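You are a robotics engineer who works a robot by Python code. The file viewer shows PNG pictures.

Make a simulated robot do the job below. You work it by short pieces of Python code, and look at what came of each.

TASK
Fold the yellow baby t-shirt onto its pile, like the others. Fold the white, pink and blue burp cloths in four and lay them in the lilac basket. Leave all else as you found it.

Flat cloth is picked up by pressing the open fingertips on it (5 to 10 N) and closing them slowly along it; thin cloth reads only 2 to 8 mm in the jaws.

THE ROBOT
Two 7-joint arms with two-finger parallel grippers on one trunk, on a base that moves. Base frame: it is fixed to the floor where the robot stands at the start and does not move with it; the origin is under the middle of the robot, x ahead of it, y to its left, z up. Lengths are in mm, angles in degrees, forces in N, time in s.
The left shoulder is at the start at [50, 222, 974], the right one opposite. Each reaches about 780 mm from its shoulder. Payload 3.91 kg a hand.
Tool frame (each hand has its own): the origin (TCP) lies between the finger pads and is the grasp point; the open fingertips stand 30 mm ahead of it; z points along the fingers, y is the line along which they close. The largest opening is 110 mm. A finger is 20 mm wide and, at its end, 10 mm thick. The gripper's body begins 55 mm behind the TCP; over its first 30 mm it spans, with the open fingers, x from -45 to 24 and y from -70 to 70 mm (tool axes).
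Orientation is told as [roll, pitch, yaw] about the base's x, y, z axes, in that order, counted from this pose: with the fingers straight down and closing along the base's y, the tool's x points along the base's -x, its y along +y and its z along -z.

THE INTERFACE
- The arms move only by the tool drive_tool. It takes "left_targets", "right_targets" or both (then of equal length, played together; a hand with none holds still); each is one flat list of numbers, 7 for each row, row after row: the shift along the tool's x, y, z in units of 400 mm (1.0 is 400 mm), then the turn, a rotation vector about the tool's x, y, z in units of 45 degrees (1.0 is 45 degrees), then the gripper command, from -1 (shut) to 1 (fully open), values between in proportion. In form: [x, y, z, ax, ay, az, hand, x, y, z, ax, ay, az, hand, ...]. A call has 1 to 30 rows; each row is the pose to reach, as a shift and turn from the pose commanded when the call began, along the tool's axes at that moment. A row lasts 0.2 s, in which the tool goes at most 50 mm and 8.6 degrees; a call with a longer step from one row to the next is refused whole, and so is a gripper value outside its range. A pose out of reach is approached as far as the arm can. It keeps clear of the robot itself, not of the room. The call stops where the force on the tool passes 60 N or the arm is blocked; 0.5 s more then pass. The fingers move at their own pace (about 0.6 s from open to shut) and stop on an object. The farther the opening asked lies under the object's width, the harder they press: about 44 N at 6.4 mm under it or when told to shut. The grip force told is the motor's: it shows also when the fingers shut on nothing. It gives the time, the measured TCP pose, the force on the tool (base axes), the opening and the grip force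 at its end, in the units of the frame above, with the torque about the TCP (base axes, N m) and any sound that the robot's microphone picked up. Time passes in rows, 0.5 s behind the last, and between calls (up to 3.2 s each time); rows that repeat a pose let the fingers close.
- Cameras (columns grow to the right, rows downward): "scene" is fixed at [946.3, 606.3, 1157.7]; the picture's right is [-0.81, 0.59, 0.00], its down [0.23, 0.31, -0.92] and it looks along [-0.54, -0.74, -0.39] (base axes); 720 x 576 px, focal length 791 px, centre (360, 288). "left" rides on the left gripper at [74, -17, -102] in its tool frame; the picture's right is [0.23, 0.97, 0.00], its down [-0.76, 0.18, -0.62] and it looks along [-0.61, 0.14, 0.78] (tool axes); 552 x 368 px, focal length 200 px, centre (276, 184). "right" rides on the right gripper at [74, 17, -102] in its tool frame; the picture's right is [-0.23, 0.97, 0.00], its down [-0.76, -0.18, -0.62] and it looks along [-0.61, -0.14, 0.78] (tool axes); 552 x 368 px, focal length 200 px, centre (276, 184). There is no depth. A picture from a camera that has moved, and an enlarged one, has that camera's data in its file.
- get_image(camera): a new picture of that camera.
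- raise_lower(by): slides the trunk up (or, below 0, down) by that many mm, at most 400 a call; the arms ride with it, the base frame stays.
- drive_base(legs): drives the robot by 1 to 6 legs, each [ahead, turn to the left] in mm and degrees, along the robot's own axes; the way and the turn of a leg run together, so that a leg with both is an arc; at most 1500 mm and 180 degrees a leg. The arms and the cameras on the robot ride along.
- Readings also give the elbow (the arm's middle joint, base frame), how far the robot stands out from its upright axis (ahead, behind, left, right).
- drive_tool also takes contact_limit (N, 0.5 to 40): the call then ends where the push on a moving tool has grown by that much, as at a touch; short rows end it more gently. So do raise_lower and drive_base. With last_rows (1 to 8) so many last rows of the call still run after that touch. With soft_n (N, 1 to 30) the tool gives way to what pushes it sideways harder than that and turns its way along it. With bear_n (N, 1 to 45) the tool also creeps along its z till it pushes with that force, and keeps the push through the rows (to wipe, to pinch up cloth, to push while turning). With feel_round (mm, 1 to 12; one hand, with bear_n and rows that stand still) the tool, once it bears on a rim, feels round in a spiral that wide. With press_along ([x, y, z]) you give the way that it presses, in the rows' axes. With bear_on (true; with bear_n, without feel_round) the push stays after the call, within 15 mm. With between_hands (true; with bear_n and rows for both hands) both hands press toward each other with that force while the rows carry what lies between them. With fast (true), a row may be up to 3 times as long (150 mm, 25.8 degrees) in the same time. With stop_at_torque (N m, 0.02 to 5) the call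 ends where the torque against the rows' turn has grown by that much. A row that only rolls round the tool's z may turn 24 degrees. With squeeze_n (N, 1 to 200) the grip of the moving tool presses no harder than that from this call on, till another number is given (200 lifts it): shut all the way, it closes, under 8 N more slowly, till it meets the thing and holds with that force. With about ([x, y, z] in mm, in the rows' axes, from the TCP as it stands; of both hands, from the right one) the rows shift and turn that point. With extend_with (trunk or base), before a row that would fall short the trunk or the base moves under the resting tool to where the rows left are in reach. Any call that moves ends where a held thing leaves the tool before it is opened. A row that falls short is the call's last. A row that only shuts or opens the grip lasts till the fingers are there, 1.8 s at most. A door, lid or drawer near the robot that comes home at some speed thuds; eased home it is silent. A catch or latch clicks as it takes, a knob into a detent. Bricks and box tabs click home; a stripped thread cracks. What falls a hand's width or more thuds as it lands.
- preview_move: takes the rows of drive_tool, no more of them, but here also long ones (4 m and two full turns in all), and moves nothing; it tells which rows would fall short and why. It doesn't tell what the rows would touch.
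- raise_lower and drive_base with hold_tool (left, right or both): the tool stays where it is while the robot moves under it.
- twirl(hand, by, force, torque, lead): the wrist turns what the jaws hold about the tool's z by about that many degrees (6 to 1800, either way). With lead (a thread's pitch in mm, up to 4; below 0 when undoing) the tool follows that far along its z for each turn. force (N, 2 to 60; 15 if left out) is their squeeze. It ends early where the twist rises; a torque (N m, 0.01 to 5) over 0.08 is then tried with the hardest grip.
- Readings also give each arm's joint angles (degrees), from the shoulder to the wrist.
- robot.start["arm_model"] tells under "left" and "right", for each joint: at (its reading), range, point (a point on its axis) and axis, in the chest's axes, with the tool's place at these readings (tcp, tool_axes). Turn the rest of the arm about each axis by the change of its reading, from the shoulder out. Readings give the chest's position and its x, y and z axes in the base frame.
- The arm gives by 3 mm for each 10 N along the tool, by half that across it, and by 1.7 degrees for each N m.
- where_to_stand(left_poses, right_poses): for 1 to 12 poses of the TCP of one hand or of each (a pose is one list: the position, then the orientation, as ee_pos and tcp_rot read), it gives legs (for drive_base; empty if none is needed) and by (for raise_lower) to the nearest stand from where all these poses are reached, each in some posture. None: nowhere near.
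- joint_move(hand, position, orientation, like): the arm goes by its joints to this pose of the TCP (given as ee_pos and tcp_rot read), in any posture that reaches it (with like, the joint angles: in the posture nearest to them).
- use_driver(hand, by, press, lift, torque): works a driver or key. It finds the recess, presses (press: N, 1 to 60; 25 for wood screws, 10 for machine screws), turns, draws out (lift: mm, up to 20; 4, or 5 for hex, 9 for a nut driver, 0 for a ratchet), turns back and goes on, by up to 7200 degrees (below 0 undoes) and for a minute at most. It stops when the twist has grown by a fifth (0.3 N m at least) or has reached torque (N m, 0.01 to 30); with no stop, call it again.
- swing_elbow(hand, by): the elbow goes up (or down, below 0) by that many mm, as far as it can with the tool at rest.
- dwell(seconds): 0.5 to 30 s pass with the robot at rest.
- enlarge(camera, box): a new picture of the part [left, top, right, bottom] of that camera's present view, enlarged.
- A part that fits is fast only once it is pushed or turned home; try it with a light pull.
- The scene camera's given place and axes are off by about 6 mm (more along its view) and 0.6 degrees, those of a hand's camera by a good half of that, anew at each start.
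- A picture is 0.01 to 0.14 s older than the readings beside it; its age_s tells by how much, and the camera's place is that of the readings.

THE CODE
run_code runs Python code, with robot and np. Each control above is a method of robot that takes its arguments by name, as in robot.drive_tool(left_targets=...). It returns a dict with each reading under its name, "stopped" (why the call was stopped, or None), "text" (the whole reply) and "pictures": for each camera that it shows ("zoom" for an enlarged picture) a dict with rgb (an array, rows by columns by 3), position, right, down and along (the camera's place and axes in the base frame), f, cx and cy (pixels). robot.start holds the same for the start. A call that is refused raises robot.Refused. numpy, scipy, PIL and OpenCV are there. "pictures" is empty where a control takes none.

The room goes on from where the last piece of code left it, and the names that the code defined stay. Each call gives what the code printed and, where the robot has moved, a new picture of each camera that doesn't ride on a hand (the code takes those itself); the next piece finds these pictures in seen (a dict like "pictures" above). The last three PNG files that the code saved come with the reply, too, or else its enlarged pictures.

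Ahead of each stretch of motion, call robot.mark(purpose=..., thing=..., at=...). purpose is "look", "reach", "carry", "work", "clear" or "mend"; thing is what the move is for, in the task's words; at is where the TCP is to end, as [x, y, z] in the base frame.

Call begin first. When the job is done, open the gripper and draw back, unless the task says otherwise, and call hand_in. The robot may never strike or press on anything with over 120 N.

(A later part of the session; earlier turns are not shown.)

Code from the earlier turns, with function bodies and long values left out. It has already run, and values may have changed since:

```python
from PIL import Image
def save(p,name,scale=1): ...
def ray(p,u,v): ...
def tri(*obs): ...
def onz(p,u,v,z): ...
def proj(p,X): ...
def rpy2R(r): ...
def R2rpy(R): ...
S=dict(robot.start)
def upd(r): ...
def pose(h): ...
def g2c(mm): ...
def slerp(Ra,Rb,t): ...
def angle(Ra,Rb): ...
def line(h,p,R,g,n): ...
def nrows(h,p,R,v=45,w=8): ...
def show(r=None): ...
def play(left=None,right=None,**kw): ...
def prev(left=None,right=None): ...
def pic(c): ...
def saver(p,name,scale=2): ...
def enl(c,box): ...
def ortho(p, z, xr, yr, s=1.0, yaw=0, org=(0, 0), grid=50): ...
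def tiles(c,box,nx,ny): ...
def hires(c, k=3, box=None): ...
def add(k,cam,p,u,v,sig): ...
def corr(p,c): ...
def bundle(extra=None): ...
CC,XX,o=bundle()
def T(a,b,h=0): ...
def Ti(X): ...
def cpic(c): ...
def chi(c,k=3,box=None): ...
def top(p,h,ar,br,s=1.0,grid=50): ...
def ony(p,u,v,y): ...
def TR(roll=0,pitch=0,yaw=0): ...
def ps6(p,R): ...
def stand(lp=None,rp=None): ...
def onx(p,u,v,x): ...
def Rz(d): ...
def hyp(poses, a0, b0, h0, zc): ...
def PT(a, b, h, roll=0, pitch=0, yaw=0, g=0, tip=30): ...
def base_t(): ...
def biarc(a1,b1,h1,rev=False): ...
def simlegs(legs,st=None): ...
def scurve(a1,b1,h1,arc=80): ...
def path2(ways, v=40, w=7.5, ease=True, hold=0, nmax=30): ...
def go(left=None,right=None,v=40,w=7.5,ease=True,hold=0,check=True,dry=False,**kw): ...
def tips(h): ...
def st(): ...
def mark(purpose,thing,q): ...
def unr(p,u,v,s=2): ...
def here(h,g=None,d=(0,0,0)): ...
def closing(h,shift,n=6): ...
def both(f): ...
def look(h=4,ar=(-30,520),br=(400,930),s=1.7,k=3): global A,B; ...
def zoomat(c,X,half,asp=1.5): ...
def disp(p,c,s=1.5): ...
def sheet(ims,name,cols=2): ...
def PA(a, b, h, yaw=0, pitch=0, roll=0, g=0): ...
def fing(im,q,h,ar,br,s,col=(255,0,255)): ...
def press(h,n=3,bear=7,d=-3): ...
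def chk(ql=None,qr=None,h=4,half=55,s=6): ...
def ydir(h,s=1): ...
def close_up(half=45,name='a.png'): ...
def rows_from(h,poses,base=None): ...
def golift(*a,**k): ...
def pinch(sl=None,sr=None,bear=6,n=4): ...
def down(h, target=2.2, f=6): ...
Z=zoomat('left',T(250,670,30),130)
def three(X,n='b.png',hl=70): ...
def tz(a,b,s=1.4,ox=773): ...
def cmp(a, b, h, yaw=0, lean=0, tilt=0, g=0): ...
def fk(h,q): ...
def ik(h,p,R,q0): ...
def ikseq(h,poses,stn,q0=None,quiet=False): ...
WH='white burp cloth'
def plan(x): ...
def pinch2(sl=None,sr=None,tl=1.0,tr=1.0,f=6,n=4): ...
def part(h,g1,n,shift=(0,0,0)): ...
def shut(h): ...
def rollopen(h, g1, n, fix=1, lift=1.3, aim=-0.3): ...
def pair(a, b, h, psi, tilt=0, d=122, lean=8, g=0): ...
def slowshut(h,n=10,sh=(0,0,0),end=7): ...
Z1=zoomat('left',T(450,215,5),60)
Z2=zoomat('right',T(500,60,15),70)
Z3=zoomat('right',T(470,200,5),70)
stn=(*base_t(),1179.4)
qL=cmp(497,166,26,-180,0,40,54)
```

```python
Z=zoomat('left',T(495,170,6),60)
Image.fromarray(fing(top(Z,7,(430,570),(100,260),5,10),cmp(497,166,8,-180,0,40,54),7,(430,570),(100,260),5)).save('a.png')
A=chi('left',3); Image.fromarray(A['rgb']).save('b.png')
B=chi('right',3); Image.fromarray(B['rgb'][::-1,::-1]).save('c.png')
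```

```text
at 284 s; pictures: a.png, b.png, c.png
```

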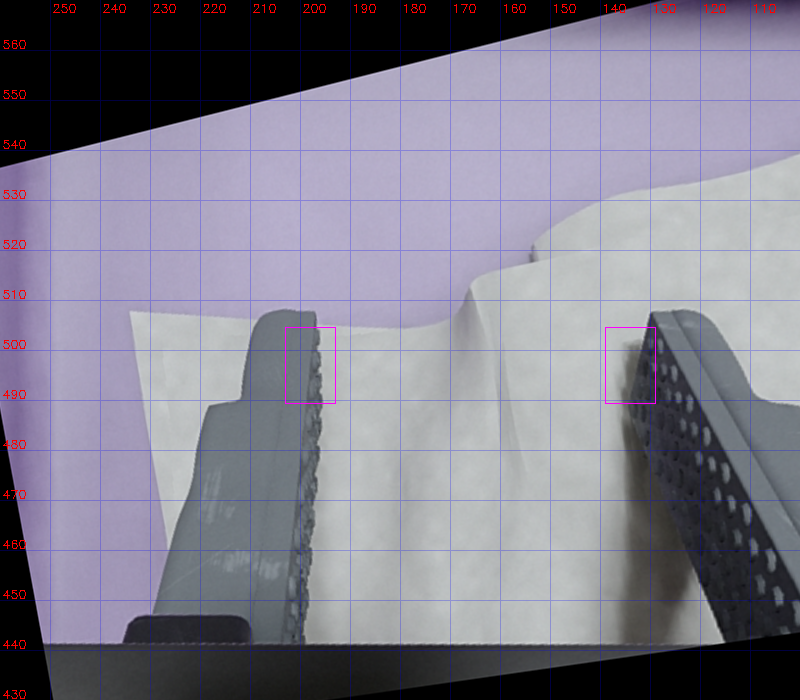

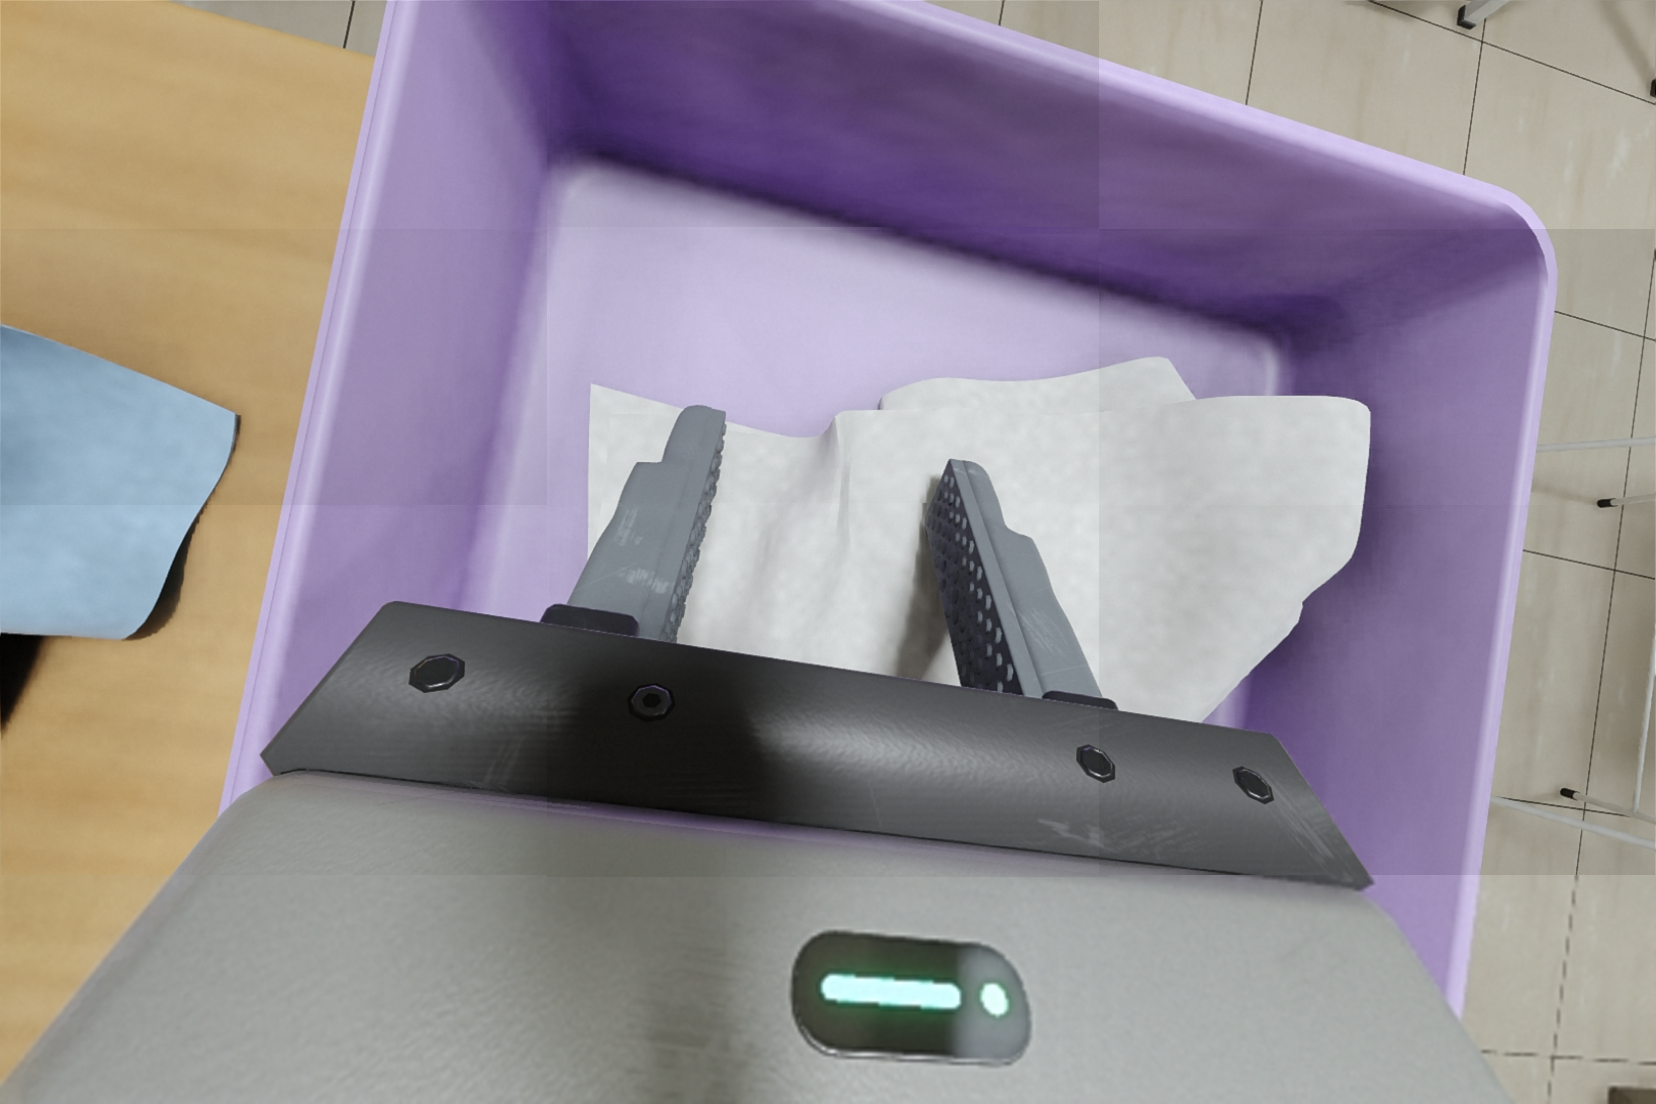

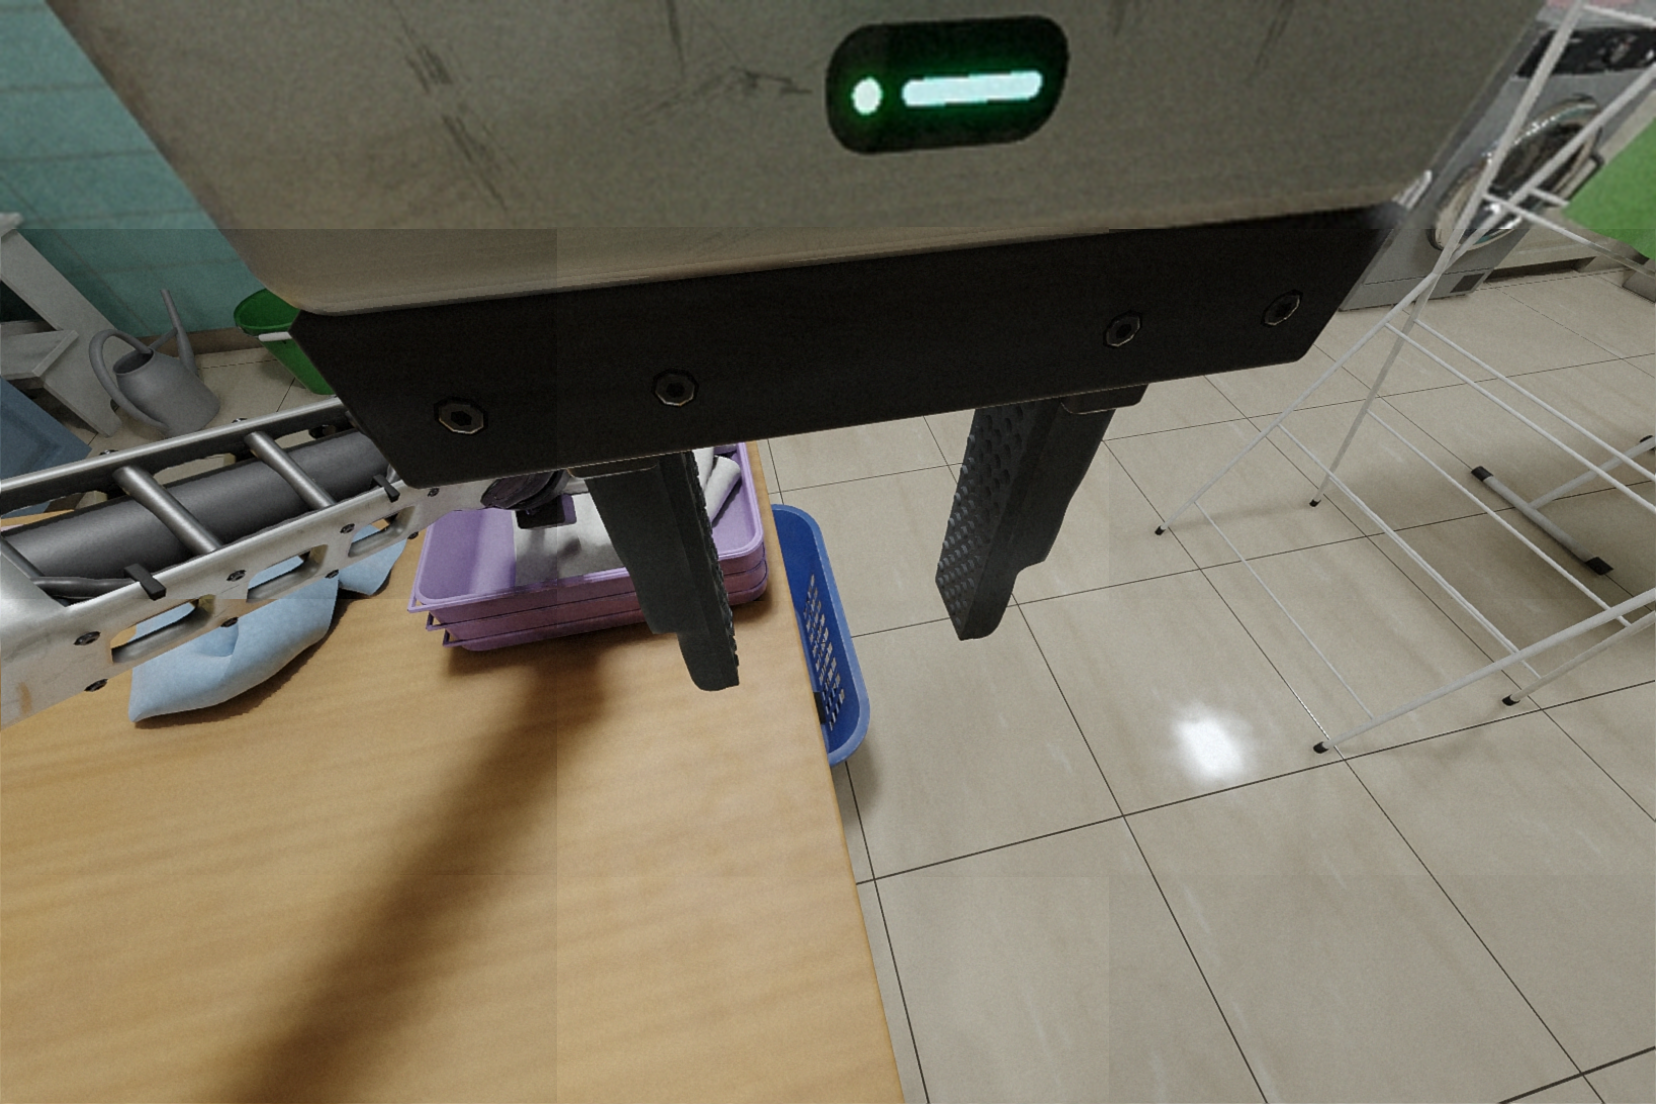

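```python
q=cmp(497,173,8,-180,0,40,54); mark('mend',WH,q)
r=play(left=[cmp(497,171,19,-180,0,40,54),cmp(497,173,14,-180,0,40,54)]+[cmp(497,173,h,-180,0,40,54) for h in (11,9,7.5,6,4.5,3)],contact_limit=7); st()
```

```text
STOPPED: stopped in row 6 (left hand): the force on the tool changed by as much as was asked; the commanded pose now lies on the row's line, as far along as the tool got
left tip [497.7 172.3  13.6] rpy [   0.2   40.3 -179.9] F [0.1, -1.7, -2.8] open 52.7 gf 0.0 J [76, 0, -107, 36, 61, -39, -124]
right tip [149.8  10.2 276.2] rpy [-0.1  0.4 -0.2] F [-1.0, -0.9, 1.8] open 53.9 gf 0.0 J [114, 35, -90, 114, -66, 95, -97]
t 285.9 chest z 1178.9
at 286 s; pictures: scene
```

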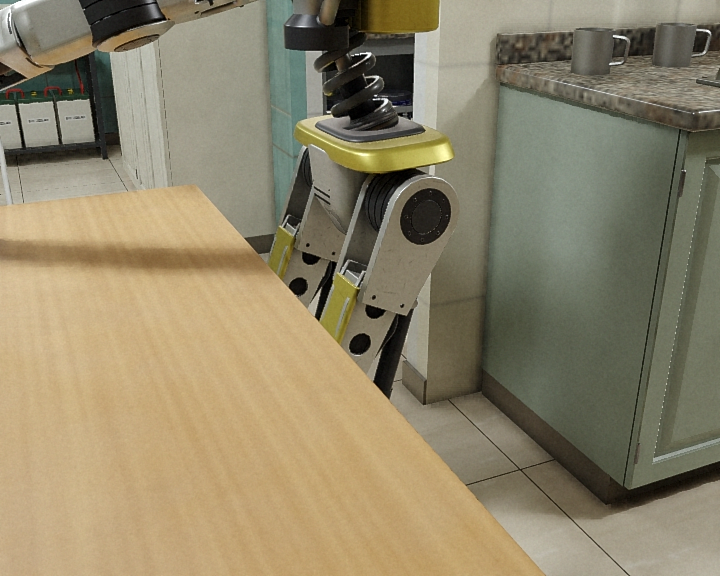

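```python
print(r['text'])
A=chi('left',2); Image.fromarray(A['rgb']).save('a.png')
Z=zoomat('right',T(440,190,60),130); Image.fromarray(disp(Z,'right',2)).save('b.png')
```

```text
t: 285.9
left_ee_pos: [962.0, -423.5, 856.5]
left_tcp_rot: [0.2, 40.3, 167.8]
left_contact_force: [0.1, -1.7, -2.8]
left_ft_torque: [0.13, -0.31, 0.24]
left_opening: 52.7
left_gripper_force: 0.0
left_joint angles: [76.4, -0.1, -107.2, 36.4, 60.7, -39.4, -123.8]
left_elbow: [644.0, -214.1, 1103.0]
right_ee_pos: [606.8, -511.9, 1126.2]
right_tcp_rot: [-0.1, 0.4, -12.5]
right_contact_force: [-1.0, -0.9, 1.8]
right_ft_torque: [0.3, -0.21, 0.04]
right_opening: 53.9
right_gripper_force: 0.0
right_joint angles: [114.4, 34.8, -89.9, 113.5, -65.6, 94.9, -97.2]
right_elbow: [495.0, -775.0, 1285.0]
left joints allow a turn about the tool's z of: [50.0, -320.0]
trunk travel left (down, up): [-421.0, 61.0]
robot x, y, heading: [274.6, -357.4, -9.4]
stands out: [720.0, 290.0, 290.0, 430.0]
chest position: [276.9, -358.5, 1178.9]
chest axes: [[0.9865, -0.1637, 0.0003], [0.1637, 0.9865, 0.0], [-0.0003, 0.0, 1.0]]
stops so far: 2
stopped in row 6 (left hand): the force on the tool changed by as much as was asked; the commanded pose now lies on the row's line, as far along as the tool got
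at 286 s; pictures: a.png, b.png
```

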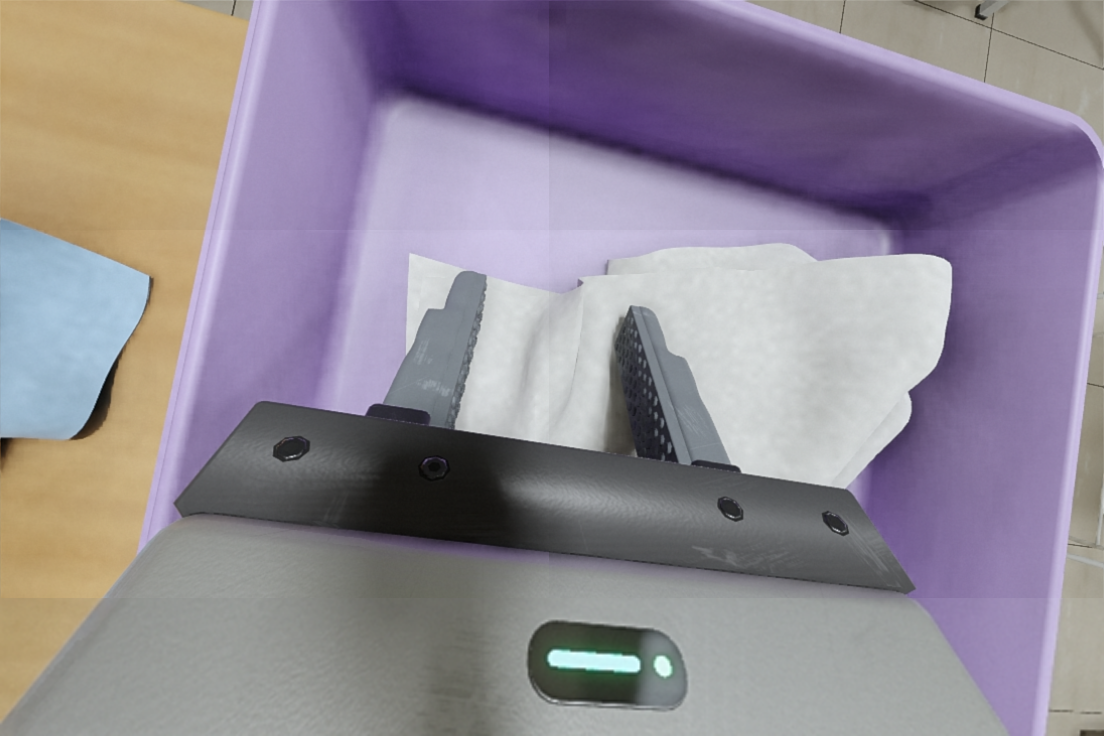

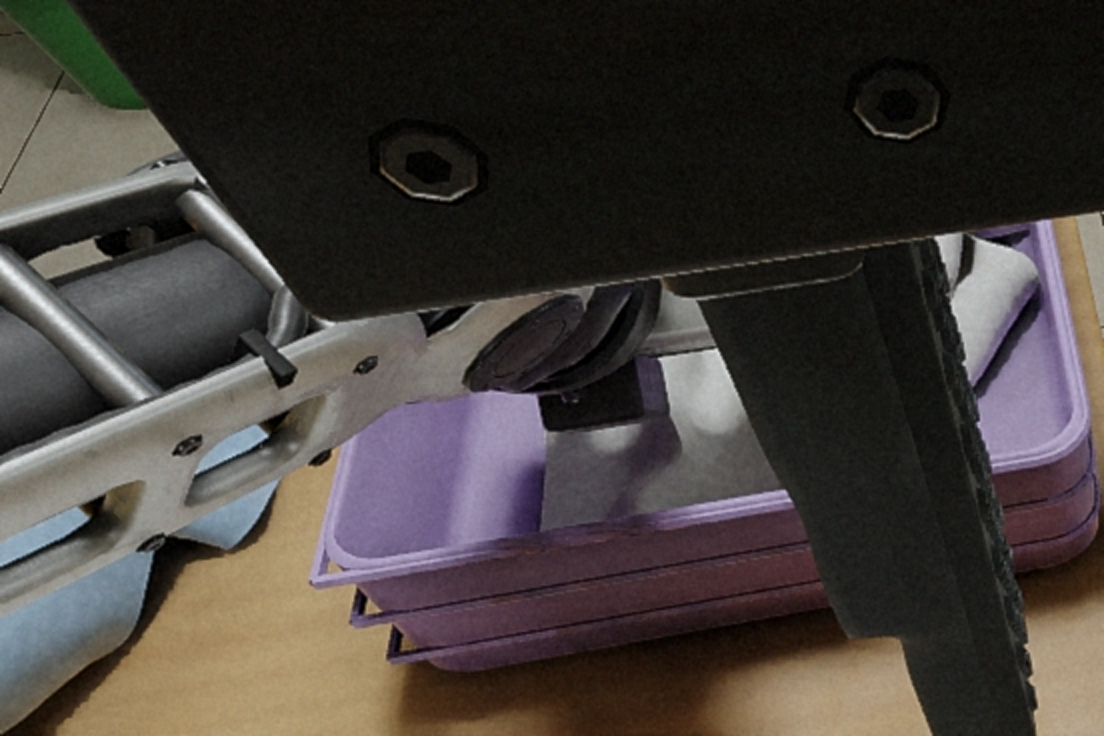

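```python
play(left=[cmp(497,173,h,-180,0,40,54) for h in (10.5,9,9)]); st()
play(left=slowshut('left',8,(0,0,-0.5))); st()
close_up()
```

```text
left tip [497.3 172.4  13.1] rpy [   0.2   40.3 -179.9] F [1.2, 0.3, 6.2] open 52.7 gf 0.0 J [76, 0, -107, 36, 61, -39, -124]
right tip [149.4  10.4 276.5] rpy [-0.1  0.4 -0.2] F [-0.9, -0.8, 0.9] open 53.9 gf 0.2 J [114, 35, -90, 114, -66, 95, -97]
t 286.7 chest z 1179.1
left tip [497.1 172.1  13.1] rpy [1.000e-01 4.010e+01 1.799e+02] F [0.9, -0.6, 5.6] open 8.7 gf 14.0 J [76, 0, -107, 36, 61, -40, -124]
right tip [149.4  10.2 276.5] rpy [-0.1  0.4 -0.2] F [-0.7, -0.9, 1.0] open 53.9 gf 0.1 J [114, 35, -90, 114, -66, 95, -97]
t 295.1 chest z 1179.0
at 295 s; pictures: scene, a.png
```

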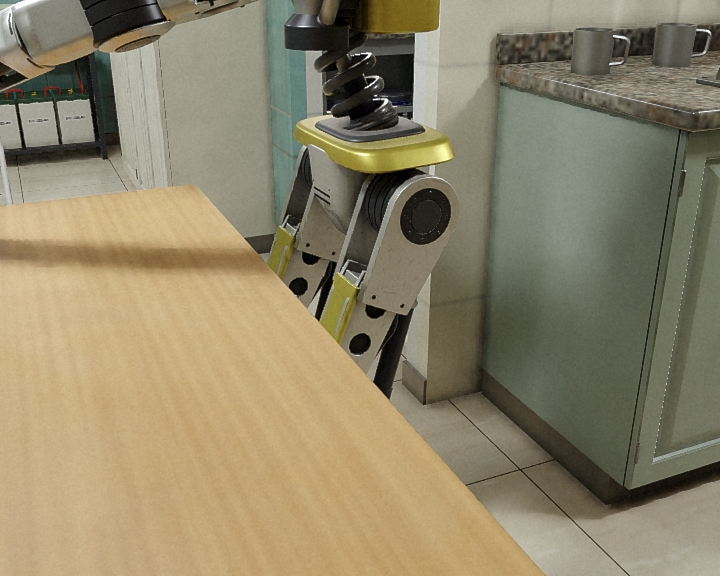

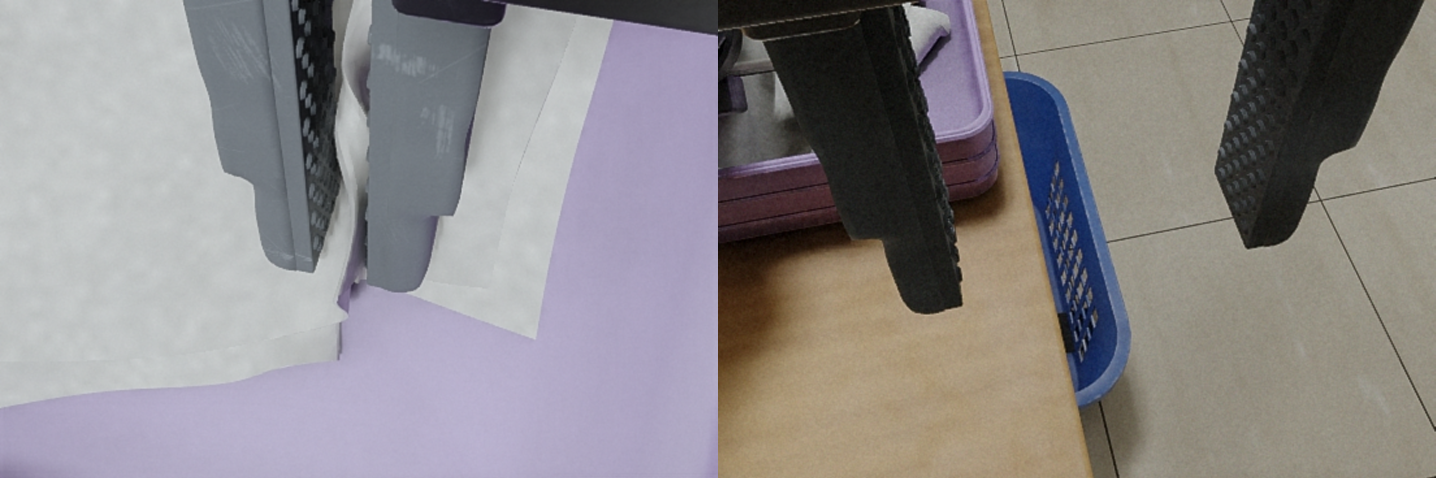

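```python
Z=zoomat('left',T(495,175,8),55)
Image.fromarray(top(Z,6,(440,550),(110,250),6,10)).save('a.png')
Z2=zoomat('left',T(495,175,15),28); Image.fromarray(Z2['rgb']).resize((1104,736),Image.LANCZOS).save('b.png')
rr=robot.get_image(camera='left'); print({k:v for k,v in rr.items() if 'open' in k or 'grip' in k or k=='t'})
```

```text
{}
at 295 s; pictures: a.png, b.png
```

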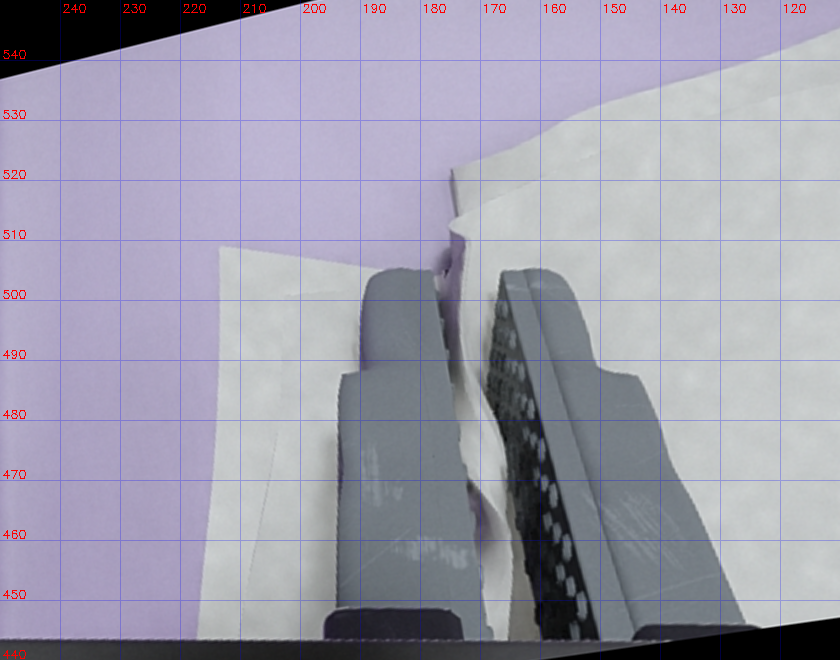

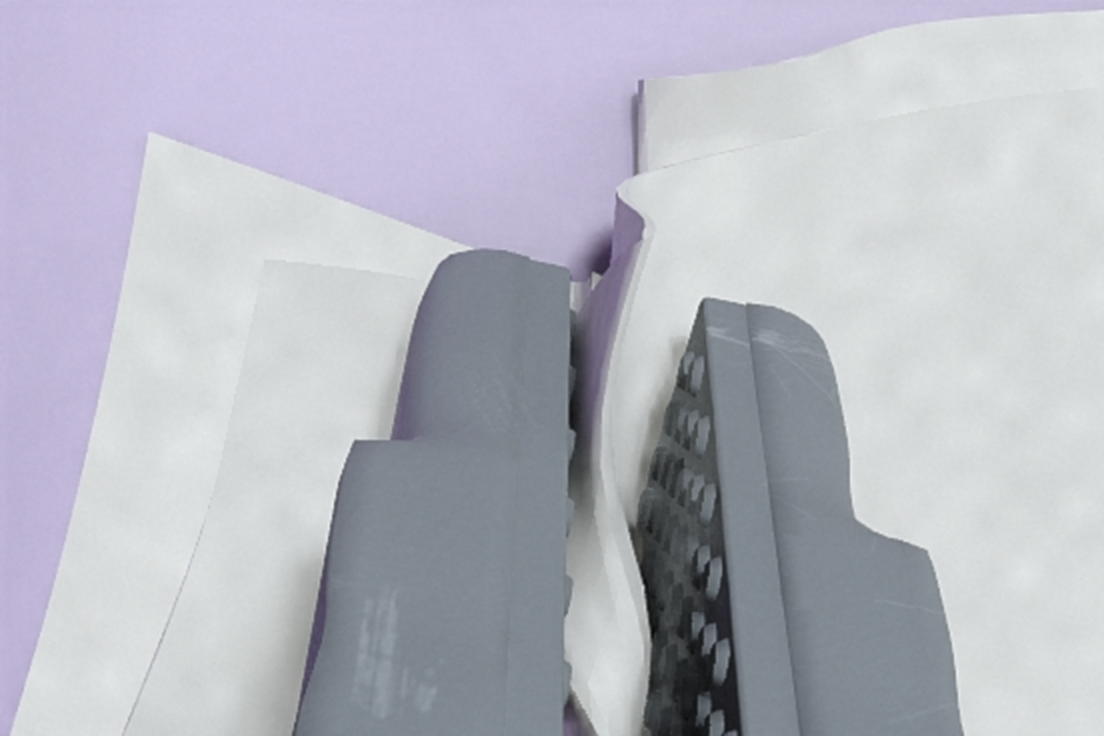

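```python
play(left=[here('left',0,(0,0,0.5))]*2); st()
qL=cmp(300,190,345,-180,0,45,0); mark('mend',WH,qL)
LW=[cmp(490,174,70,-180,0,40,0),cmp(460,178,200,-180,0,45,0),cmp(400,184,320,-180,0,48,0),qL]
RW=[PA(148,0,255,4,-5,0,54),PA(140,-20,205,14,-18,0,54),PA(135,-35,160,24,-30,0,54),PA(130,-40,135,30,-36,0,54)]
ikseq('left',LW,stn); ikseq('right',RW,stn)
go(left=LW,right=RW); st()
A=chi('left',2); B=chi('right',3); C=chi('scene',2)
Image.fromarray(A['rgb']).save('a.png'); Image.fromarray(B['rgb'][::-1,::-1]).save('b.png')
```

```text
left tip [497.1 172.1  13.1] rpy [1.000e-01 4.010e+01 1.799e+02] F [1.0, -0.6, 5.6] open 8.7 gf 13.9 J [76, 0, -107, 36, 61, -40, -124]
right tip [149.4  10.2 276.5] rpy [-0.1  0.4 -0.2] F [-0.6, -1.0, 0.7] open 53.9 gf 0.1 J [114, 35, -90, 114, -66, 95, -97]
t 295.6 chest z 1179.0
  left 0 [490. 174.  70.] [  81    6 -101   49   57  -48 -122] 
  left 1 [460. 178. 200.] [  93   17  -96   74   55  -62 -115] 
  left 2 [400. 184. 320.] [ 106   24  -92   91   61  -74 -112] 
  left 3 [300. 190. 345.] [ 117   31  -92  111   71  -83 -102] 
  right 0 [148.   0. 255.] [ 119   38  -97  121  -70   87 -100] 
  right 1 [140. -20. 205.] [ 114   47 -101  138  -92   79 -100] 
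  right 2 [135. -35. 160.] [ 106   55 -106  142 -108   71 -111] MISS 21 7
  right 3 [130. -40. 135.] [  96   64 -107  142 -118   60 -124] MISS 31 10
PREVIEW (13 rows): right hand would fall short: row 8, 9, 10, 11, 12, 13 (row 8: joint 4 at its end (1 is at the shoulder); short by 13.0 mm and 4.0 degrees; the last pose is in reach with the trunk moved by -200.0 mm; with extend_with the robot looks for a place from which the rows are in reach)
Traceback (most recent call last):
  File "code106", line 6, in <module>
    go(left=LW,right=RW); st()
    ~~^^^^^^^^^^^^^^^^^^
  File "code17", line 30, in go
    if not dry: raise RuntimeError('not in reach')
                ^^^^^^^^^^^^^^^^^^^^^^^^^^^^^^^^^^
RuntimeError: not in reach
at 296 s; pictures: scene
```

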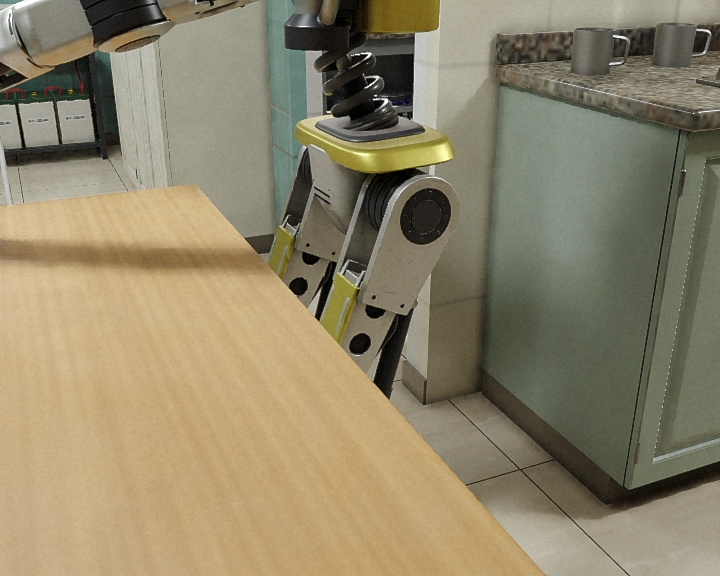

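```python
print(g2c(0),g2c(7))
RW=[PA(156,0,260,4,-3,0,54),PA(175,-25,220,14,-10,0,54),PA(190,-45,180,24,-18,0,54),PA(200,-55,155,32,-24,0,54)]
ikseq('right',RW,stn)
go(left=LW,right=RW); st()
A=chi('left',2); B=chi('right',3); C=chi('scene',2)
Image.fromarray(A['rgb']).save('a.png'); Image.fromarray(B['rgb'][::-1,::-1]).save('b.png')
```

```text
-1.0 -0.8727272727272728
  right 0 [156.   0. 260.] [ 119   37  -97  117  -68   88 -103] 
  right 1 [175. -25. 220.] [ 115   45 -101  124  -81   82 -113] 
  right 2 [190. -45. 180.] [ 107   54 -102  131  -96   75 -123] 
  right 3 [200. -55. 155.] [ 100   61 -102  133 -106   67 -134] 
left tip [301.2 189.8 341.4] rpy [ -0.6  44.9 179.4] F [3.0, 1.6, -2.4] open 8.4 gf 12.6 J [118, 32, -94, 111, 72, -81, -101]
right tip [200.7 -55.5 154.7] rpy [  0.1 -24.   32. ] F [1.5, 0.6, 3.0] open 53.9 gf 0.0 J [97, 62, -98, 133, -106, 69, -134]
t 298.7 chest z 1178.4
at 302 s; pictures: scene, a.png, b.png
```

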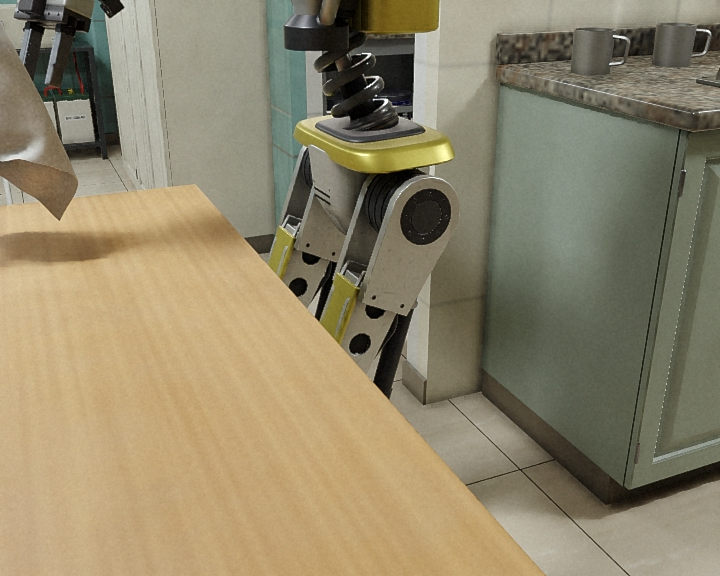

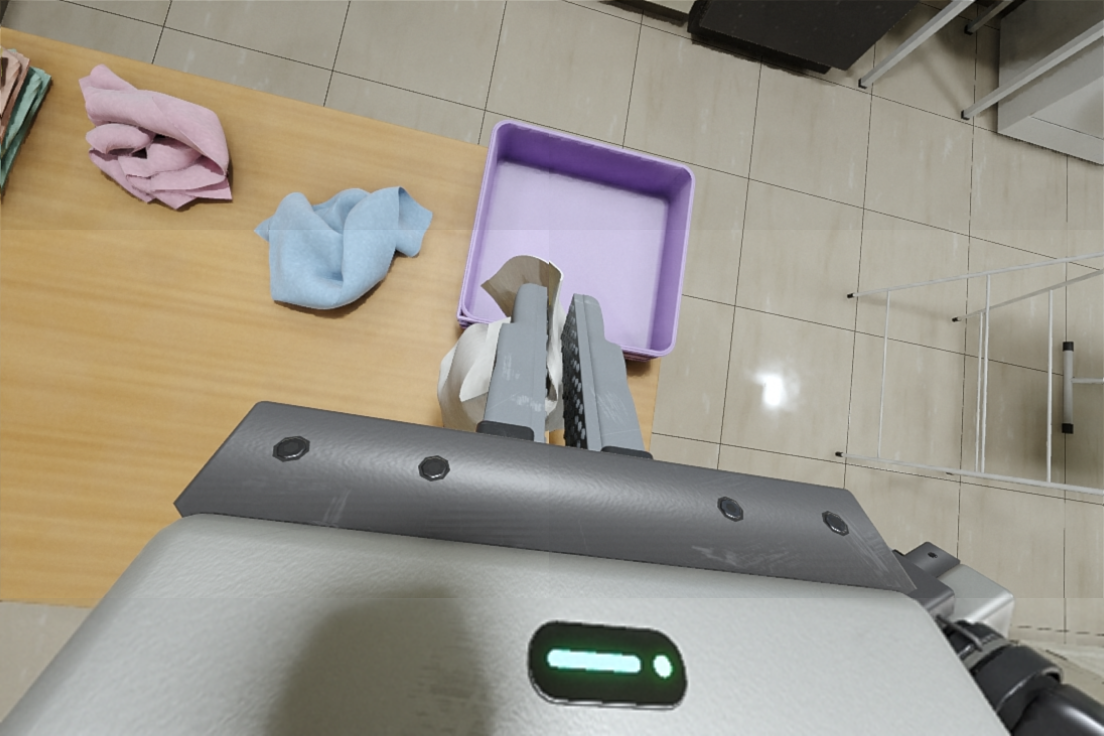

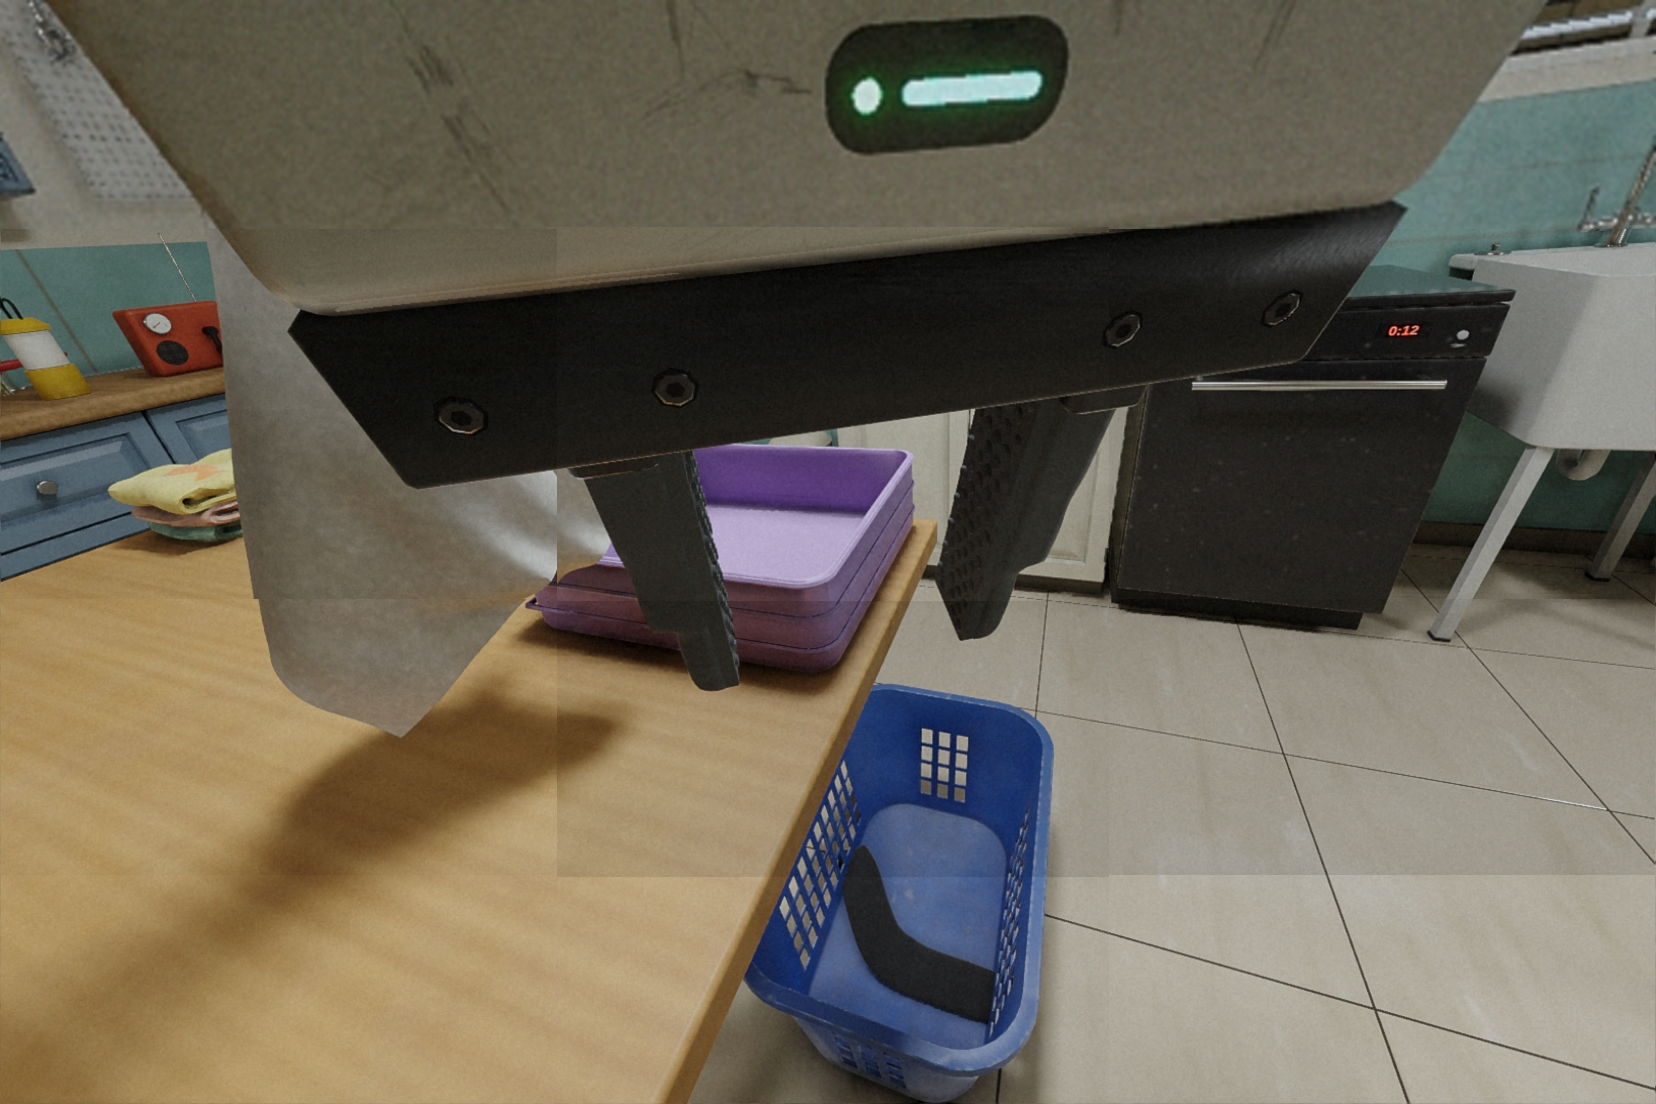

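```python
Zs=corr(enl('scene',[0,20,250,220]),CC['scene']); Zs2=corr(enl('scene',[0,110,150,230]),CC['scene'])
Zl=zoomat('left',T(300,200,200),110)
sheet([disp(Zs,'scene',1.2),disp(Zs2,'scene',1.2)],'a.png'); Image.fromarray(Zl['rgb']).resize((1104,736),Image.LANCZOS).save('b.png')
C1=corr(pic('scene'),CC['scene'])
X,e=tri((C1,59,220),(B,*unr(B,401,737,1))); print(Ti(X),e)
X,e=tri((C1,78,186),(B,*unr(B,275,675,1))); print(Ti(X),e)
```

```text
[214.4 200.7  33.1] [3.2, 3.2]
[192.3 231.7  82. ] [6.7, 6.7]
at 304 s; pictures: a.png, b.png
```

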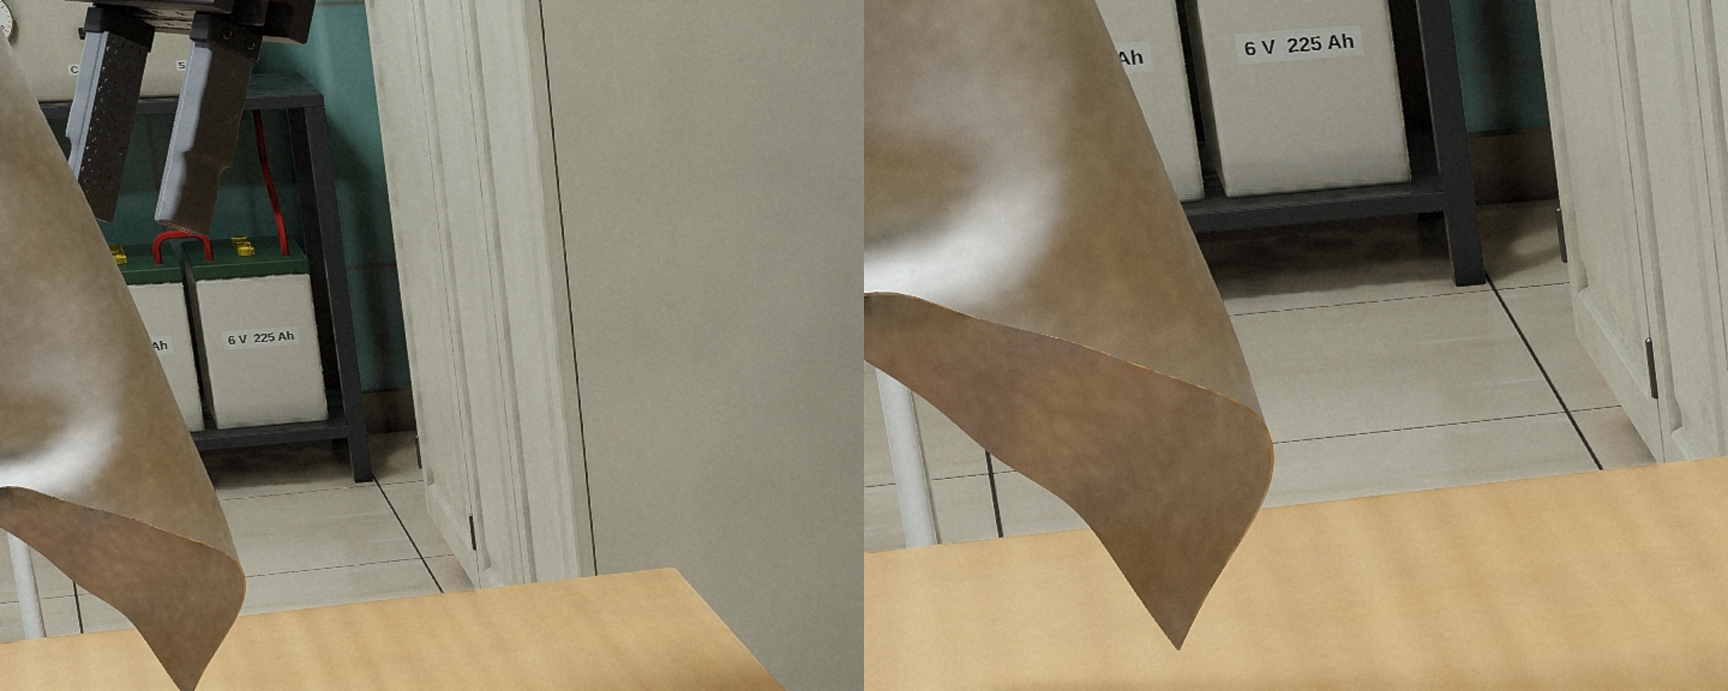

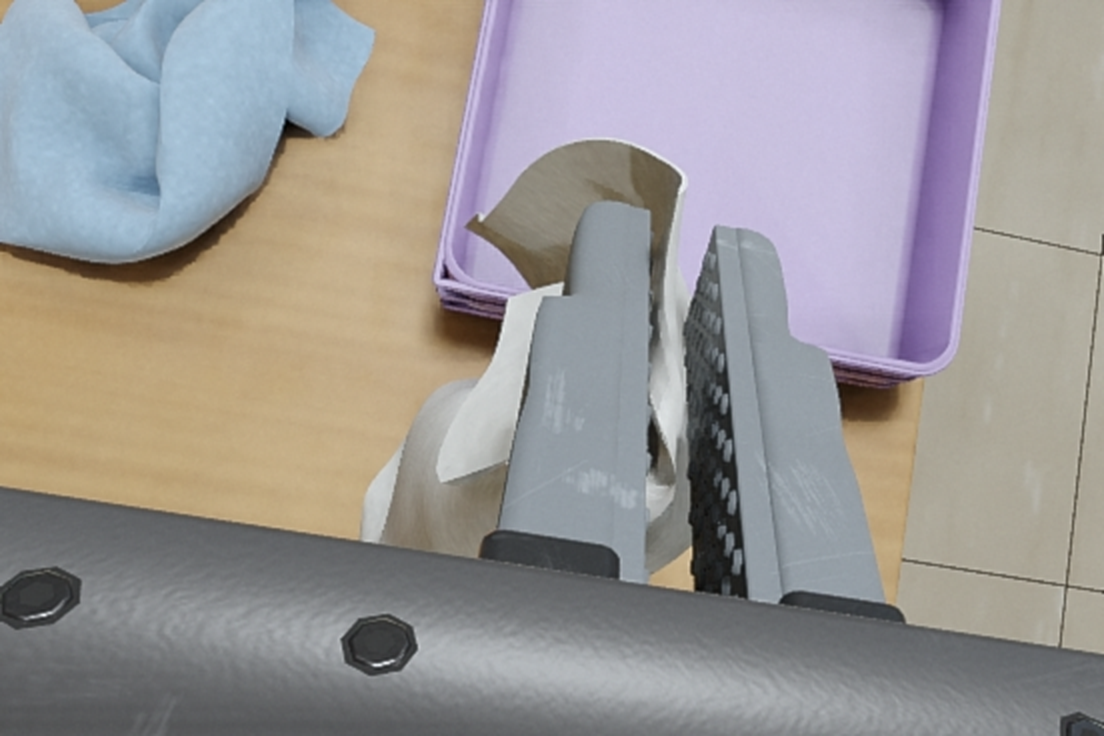

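```python
LW=[cmp(300,150,325,-168,0,35,0),cmp(280,165,270,-155,5,26,0),cmp(215,245,150,-150,8,18,0),cmp(150,335,65,-150,8,10,0),cmp(95,410,28,-150,5,5,0)]
RW=[PA(190,-50,165,26,-20,0,54),PA(175,-35,185,16,-14,0,54),PA(155,-10,210,6,-8,0,54),PA(140,15,230,0,-3,0,54),PA(130,35,240,-5,0,0,54)]
ikseq('left',LW,stn); ikseq('right',RW,stn)
mark('mend',WH,LW[-1]); go(left=LW,right=RW,v=35); st()
B=chi('right',3); Image.fromarray(top(B,4,(-30,400),(-20,480),2.2)).save('a.png')
A=chi('left',3); Image.fromarray(top(A,4,(-30,400),(-20,480),2.2)).save('b.png')
```

```text
  left 0 [300. 150. 325.] [118  22 -95 100  82 -82 -92] 
  left 1 [280. 165. 270.] [115  24 -99 106  82 -81 -75] 
  left 2 [215. 245. 150.] [ 103   40 -106  126   68  -79  -64] 
  left 3 [150. 335.  65.] [  88   62 -108  133   57  -75  -75] 
  left 4 [ 95. 410.  28.] [  77   80 -104  133   60  -69  -93] 
  right 0 [190. -50. 165.] [  99   57  -97  132 -102   75 -126] 
  right 1 [175. -35. 185.] [ 105   50  -97  130  -93   82 -112] 
  right 2 [155. -10. 210.] [ 112   41  -98  126  -81   84 -100] 
  right 3 [140.  15. 230.] [116  35 -99 121 -71  84 -93] 
  right 4 [130.  35. 240.] [ 119   30 -100  118  -66   83  -88] 
left tip [ 92.2 407.6  28.3] rpy [   2.5    8.9 -149.3] F [0.2, 1.0, -0.1] open 8.4 gf 12.4 J [92, 80, -120, 134, 60, -67, -91]
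right tip [129.8  36.  240.2] rpy [-0.1 -0.3 -5.1] F [-0.9, -1.2, 0.5] open 53.9 gf 0.0 J [110, 31, -90, 118, -70, 91, -84]
t 308.0 chest z 1179.0
at 308 s; pictures: scene, a.png, b.png
```

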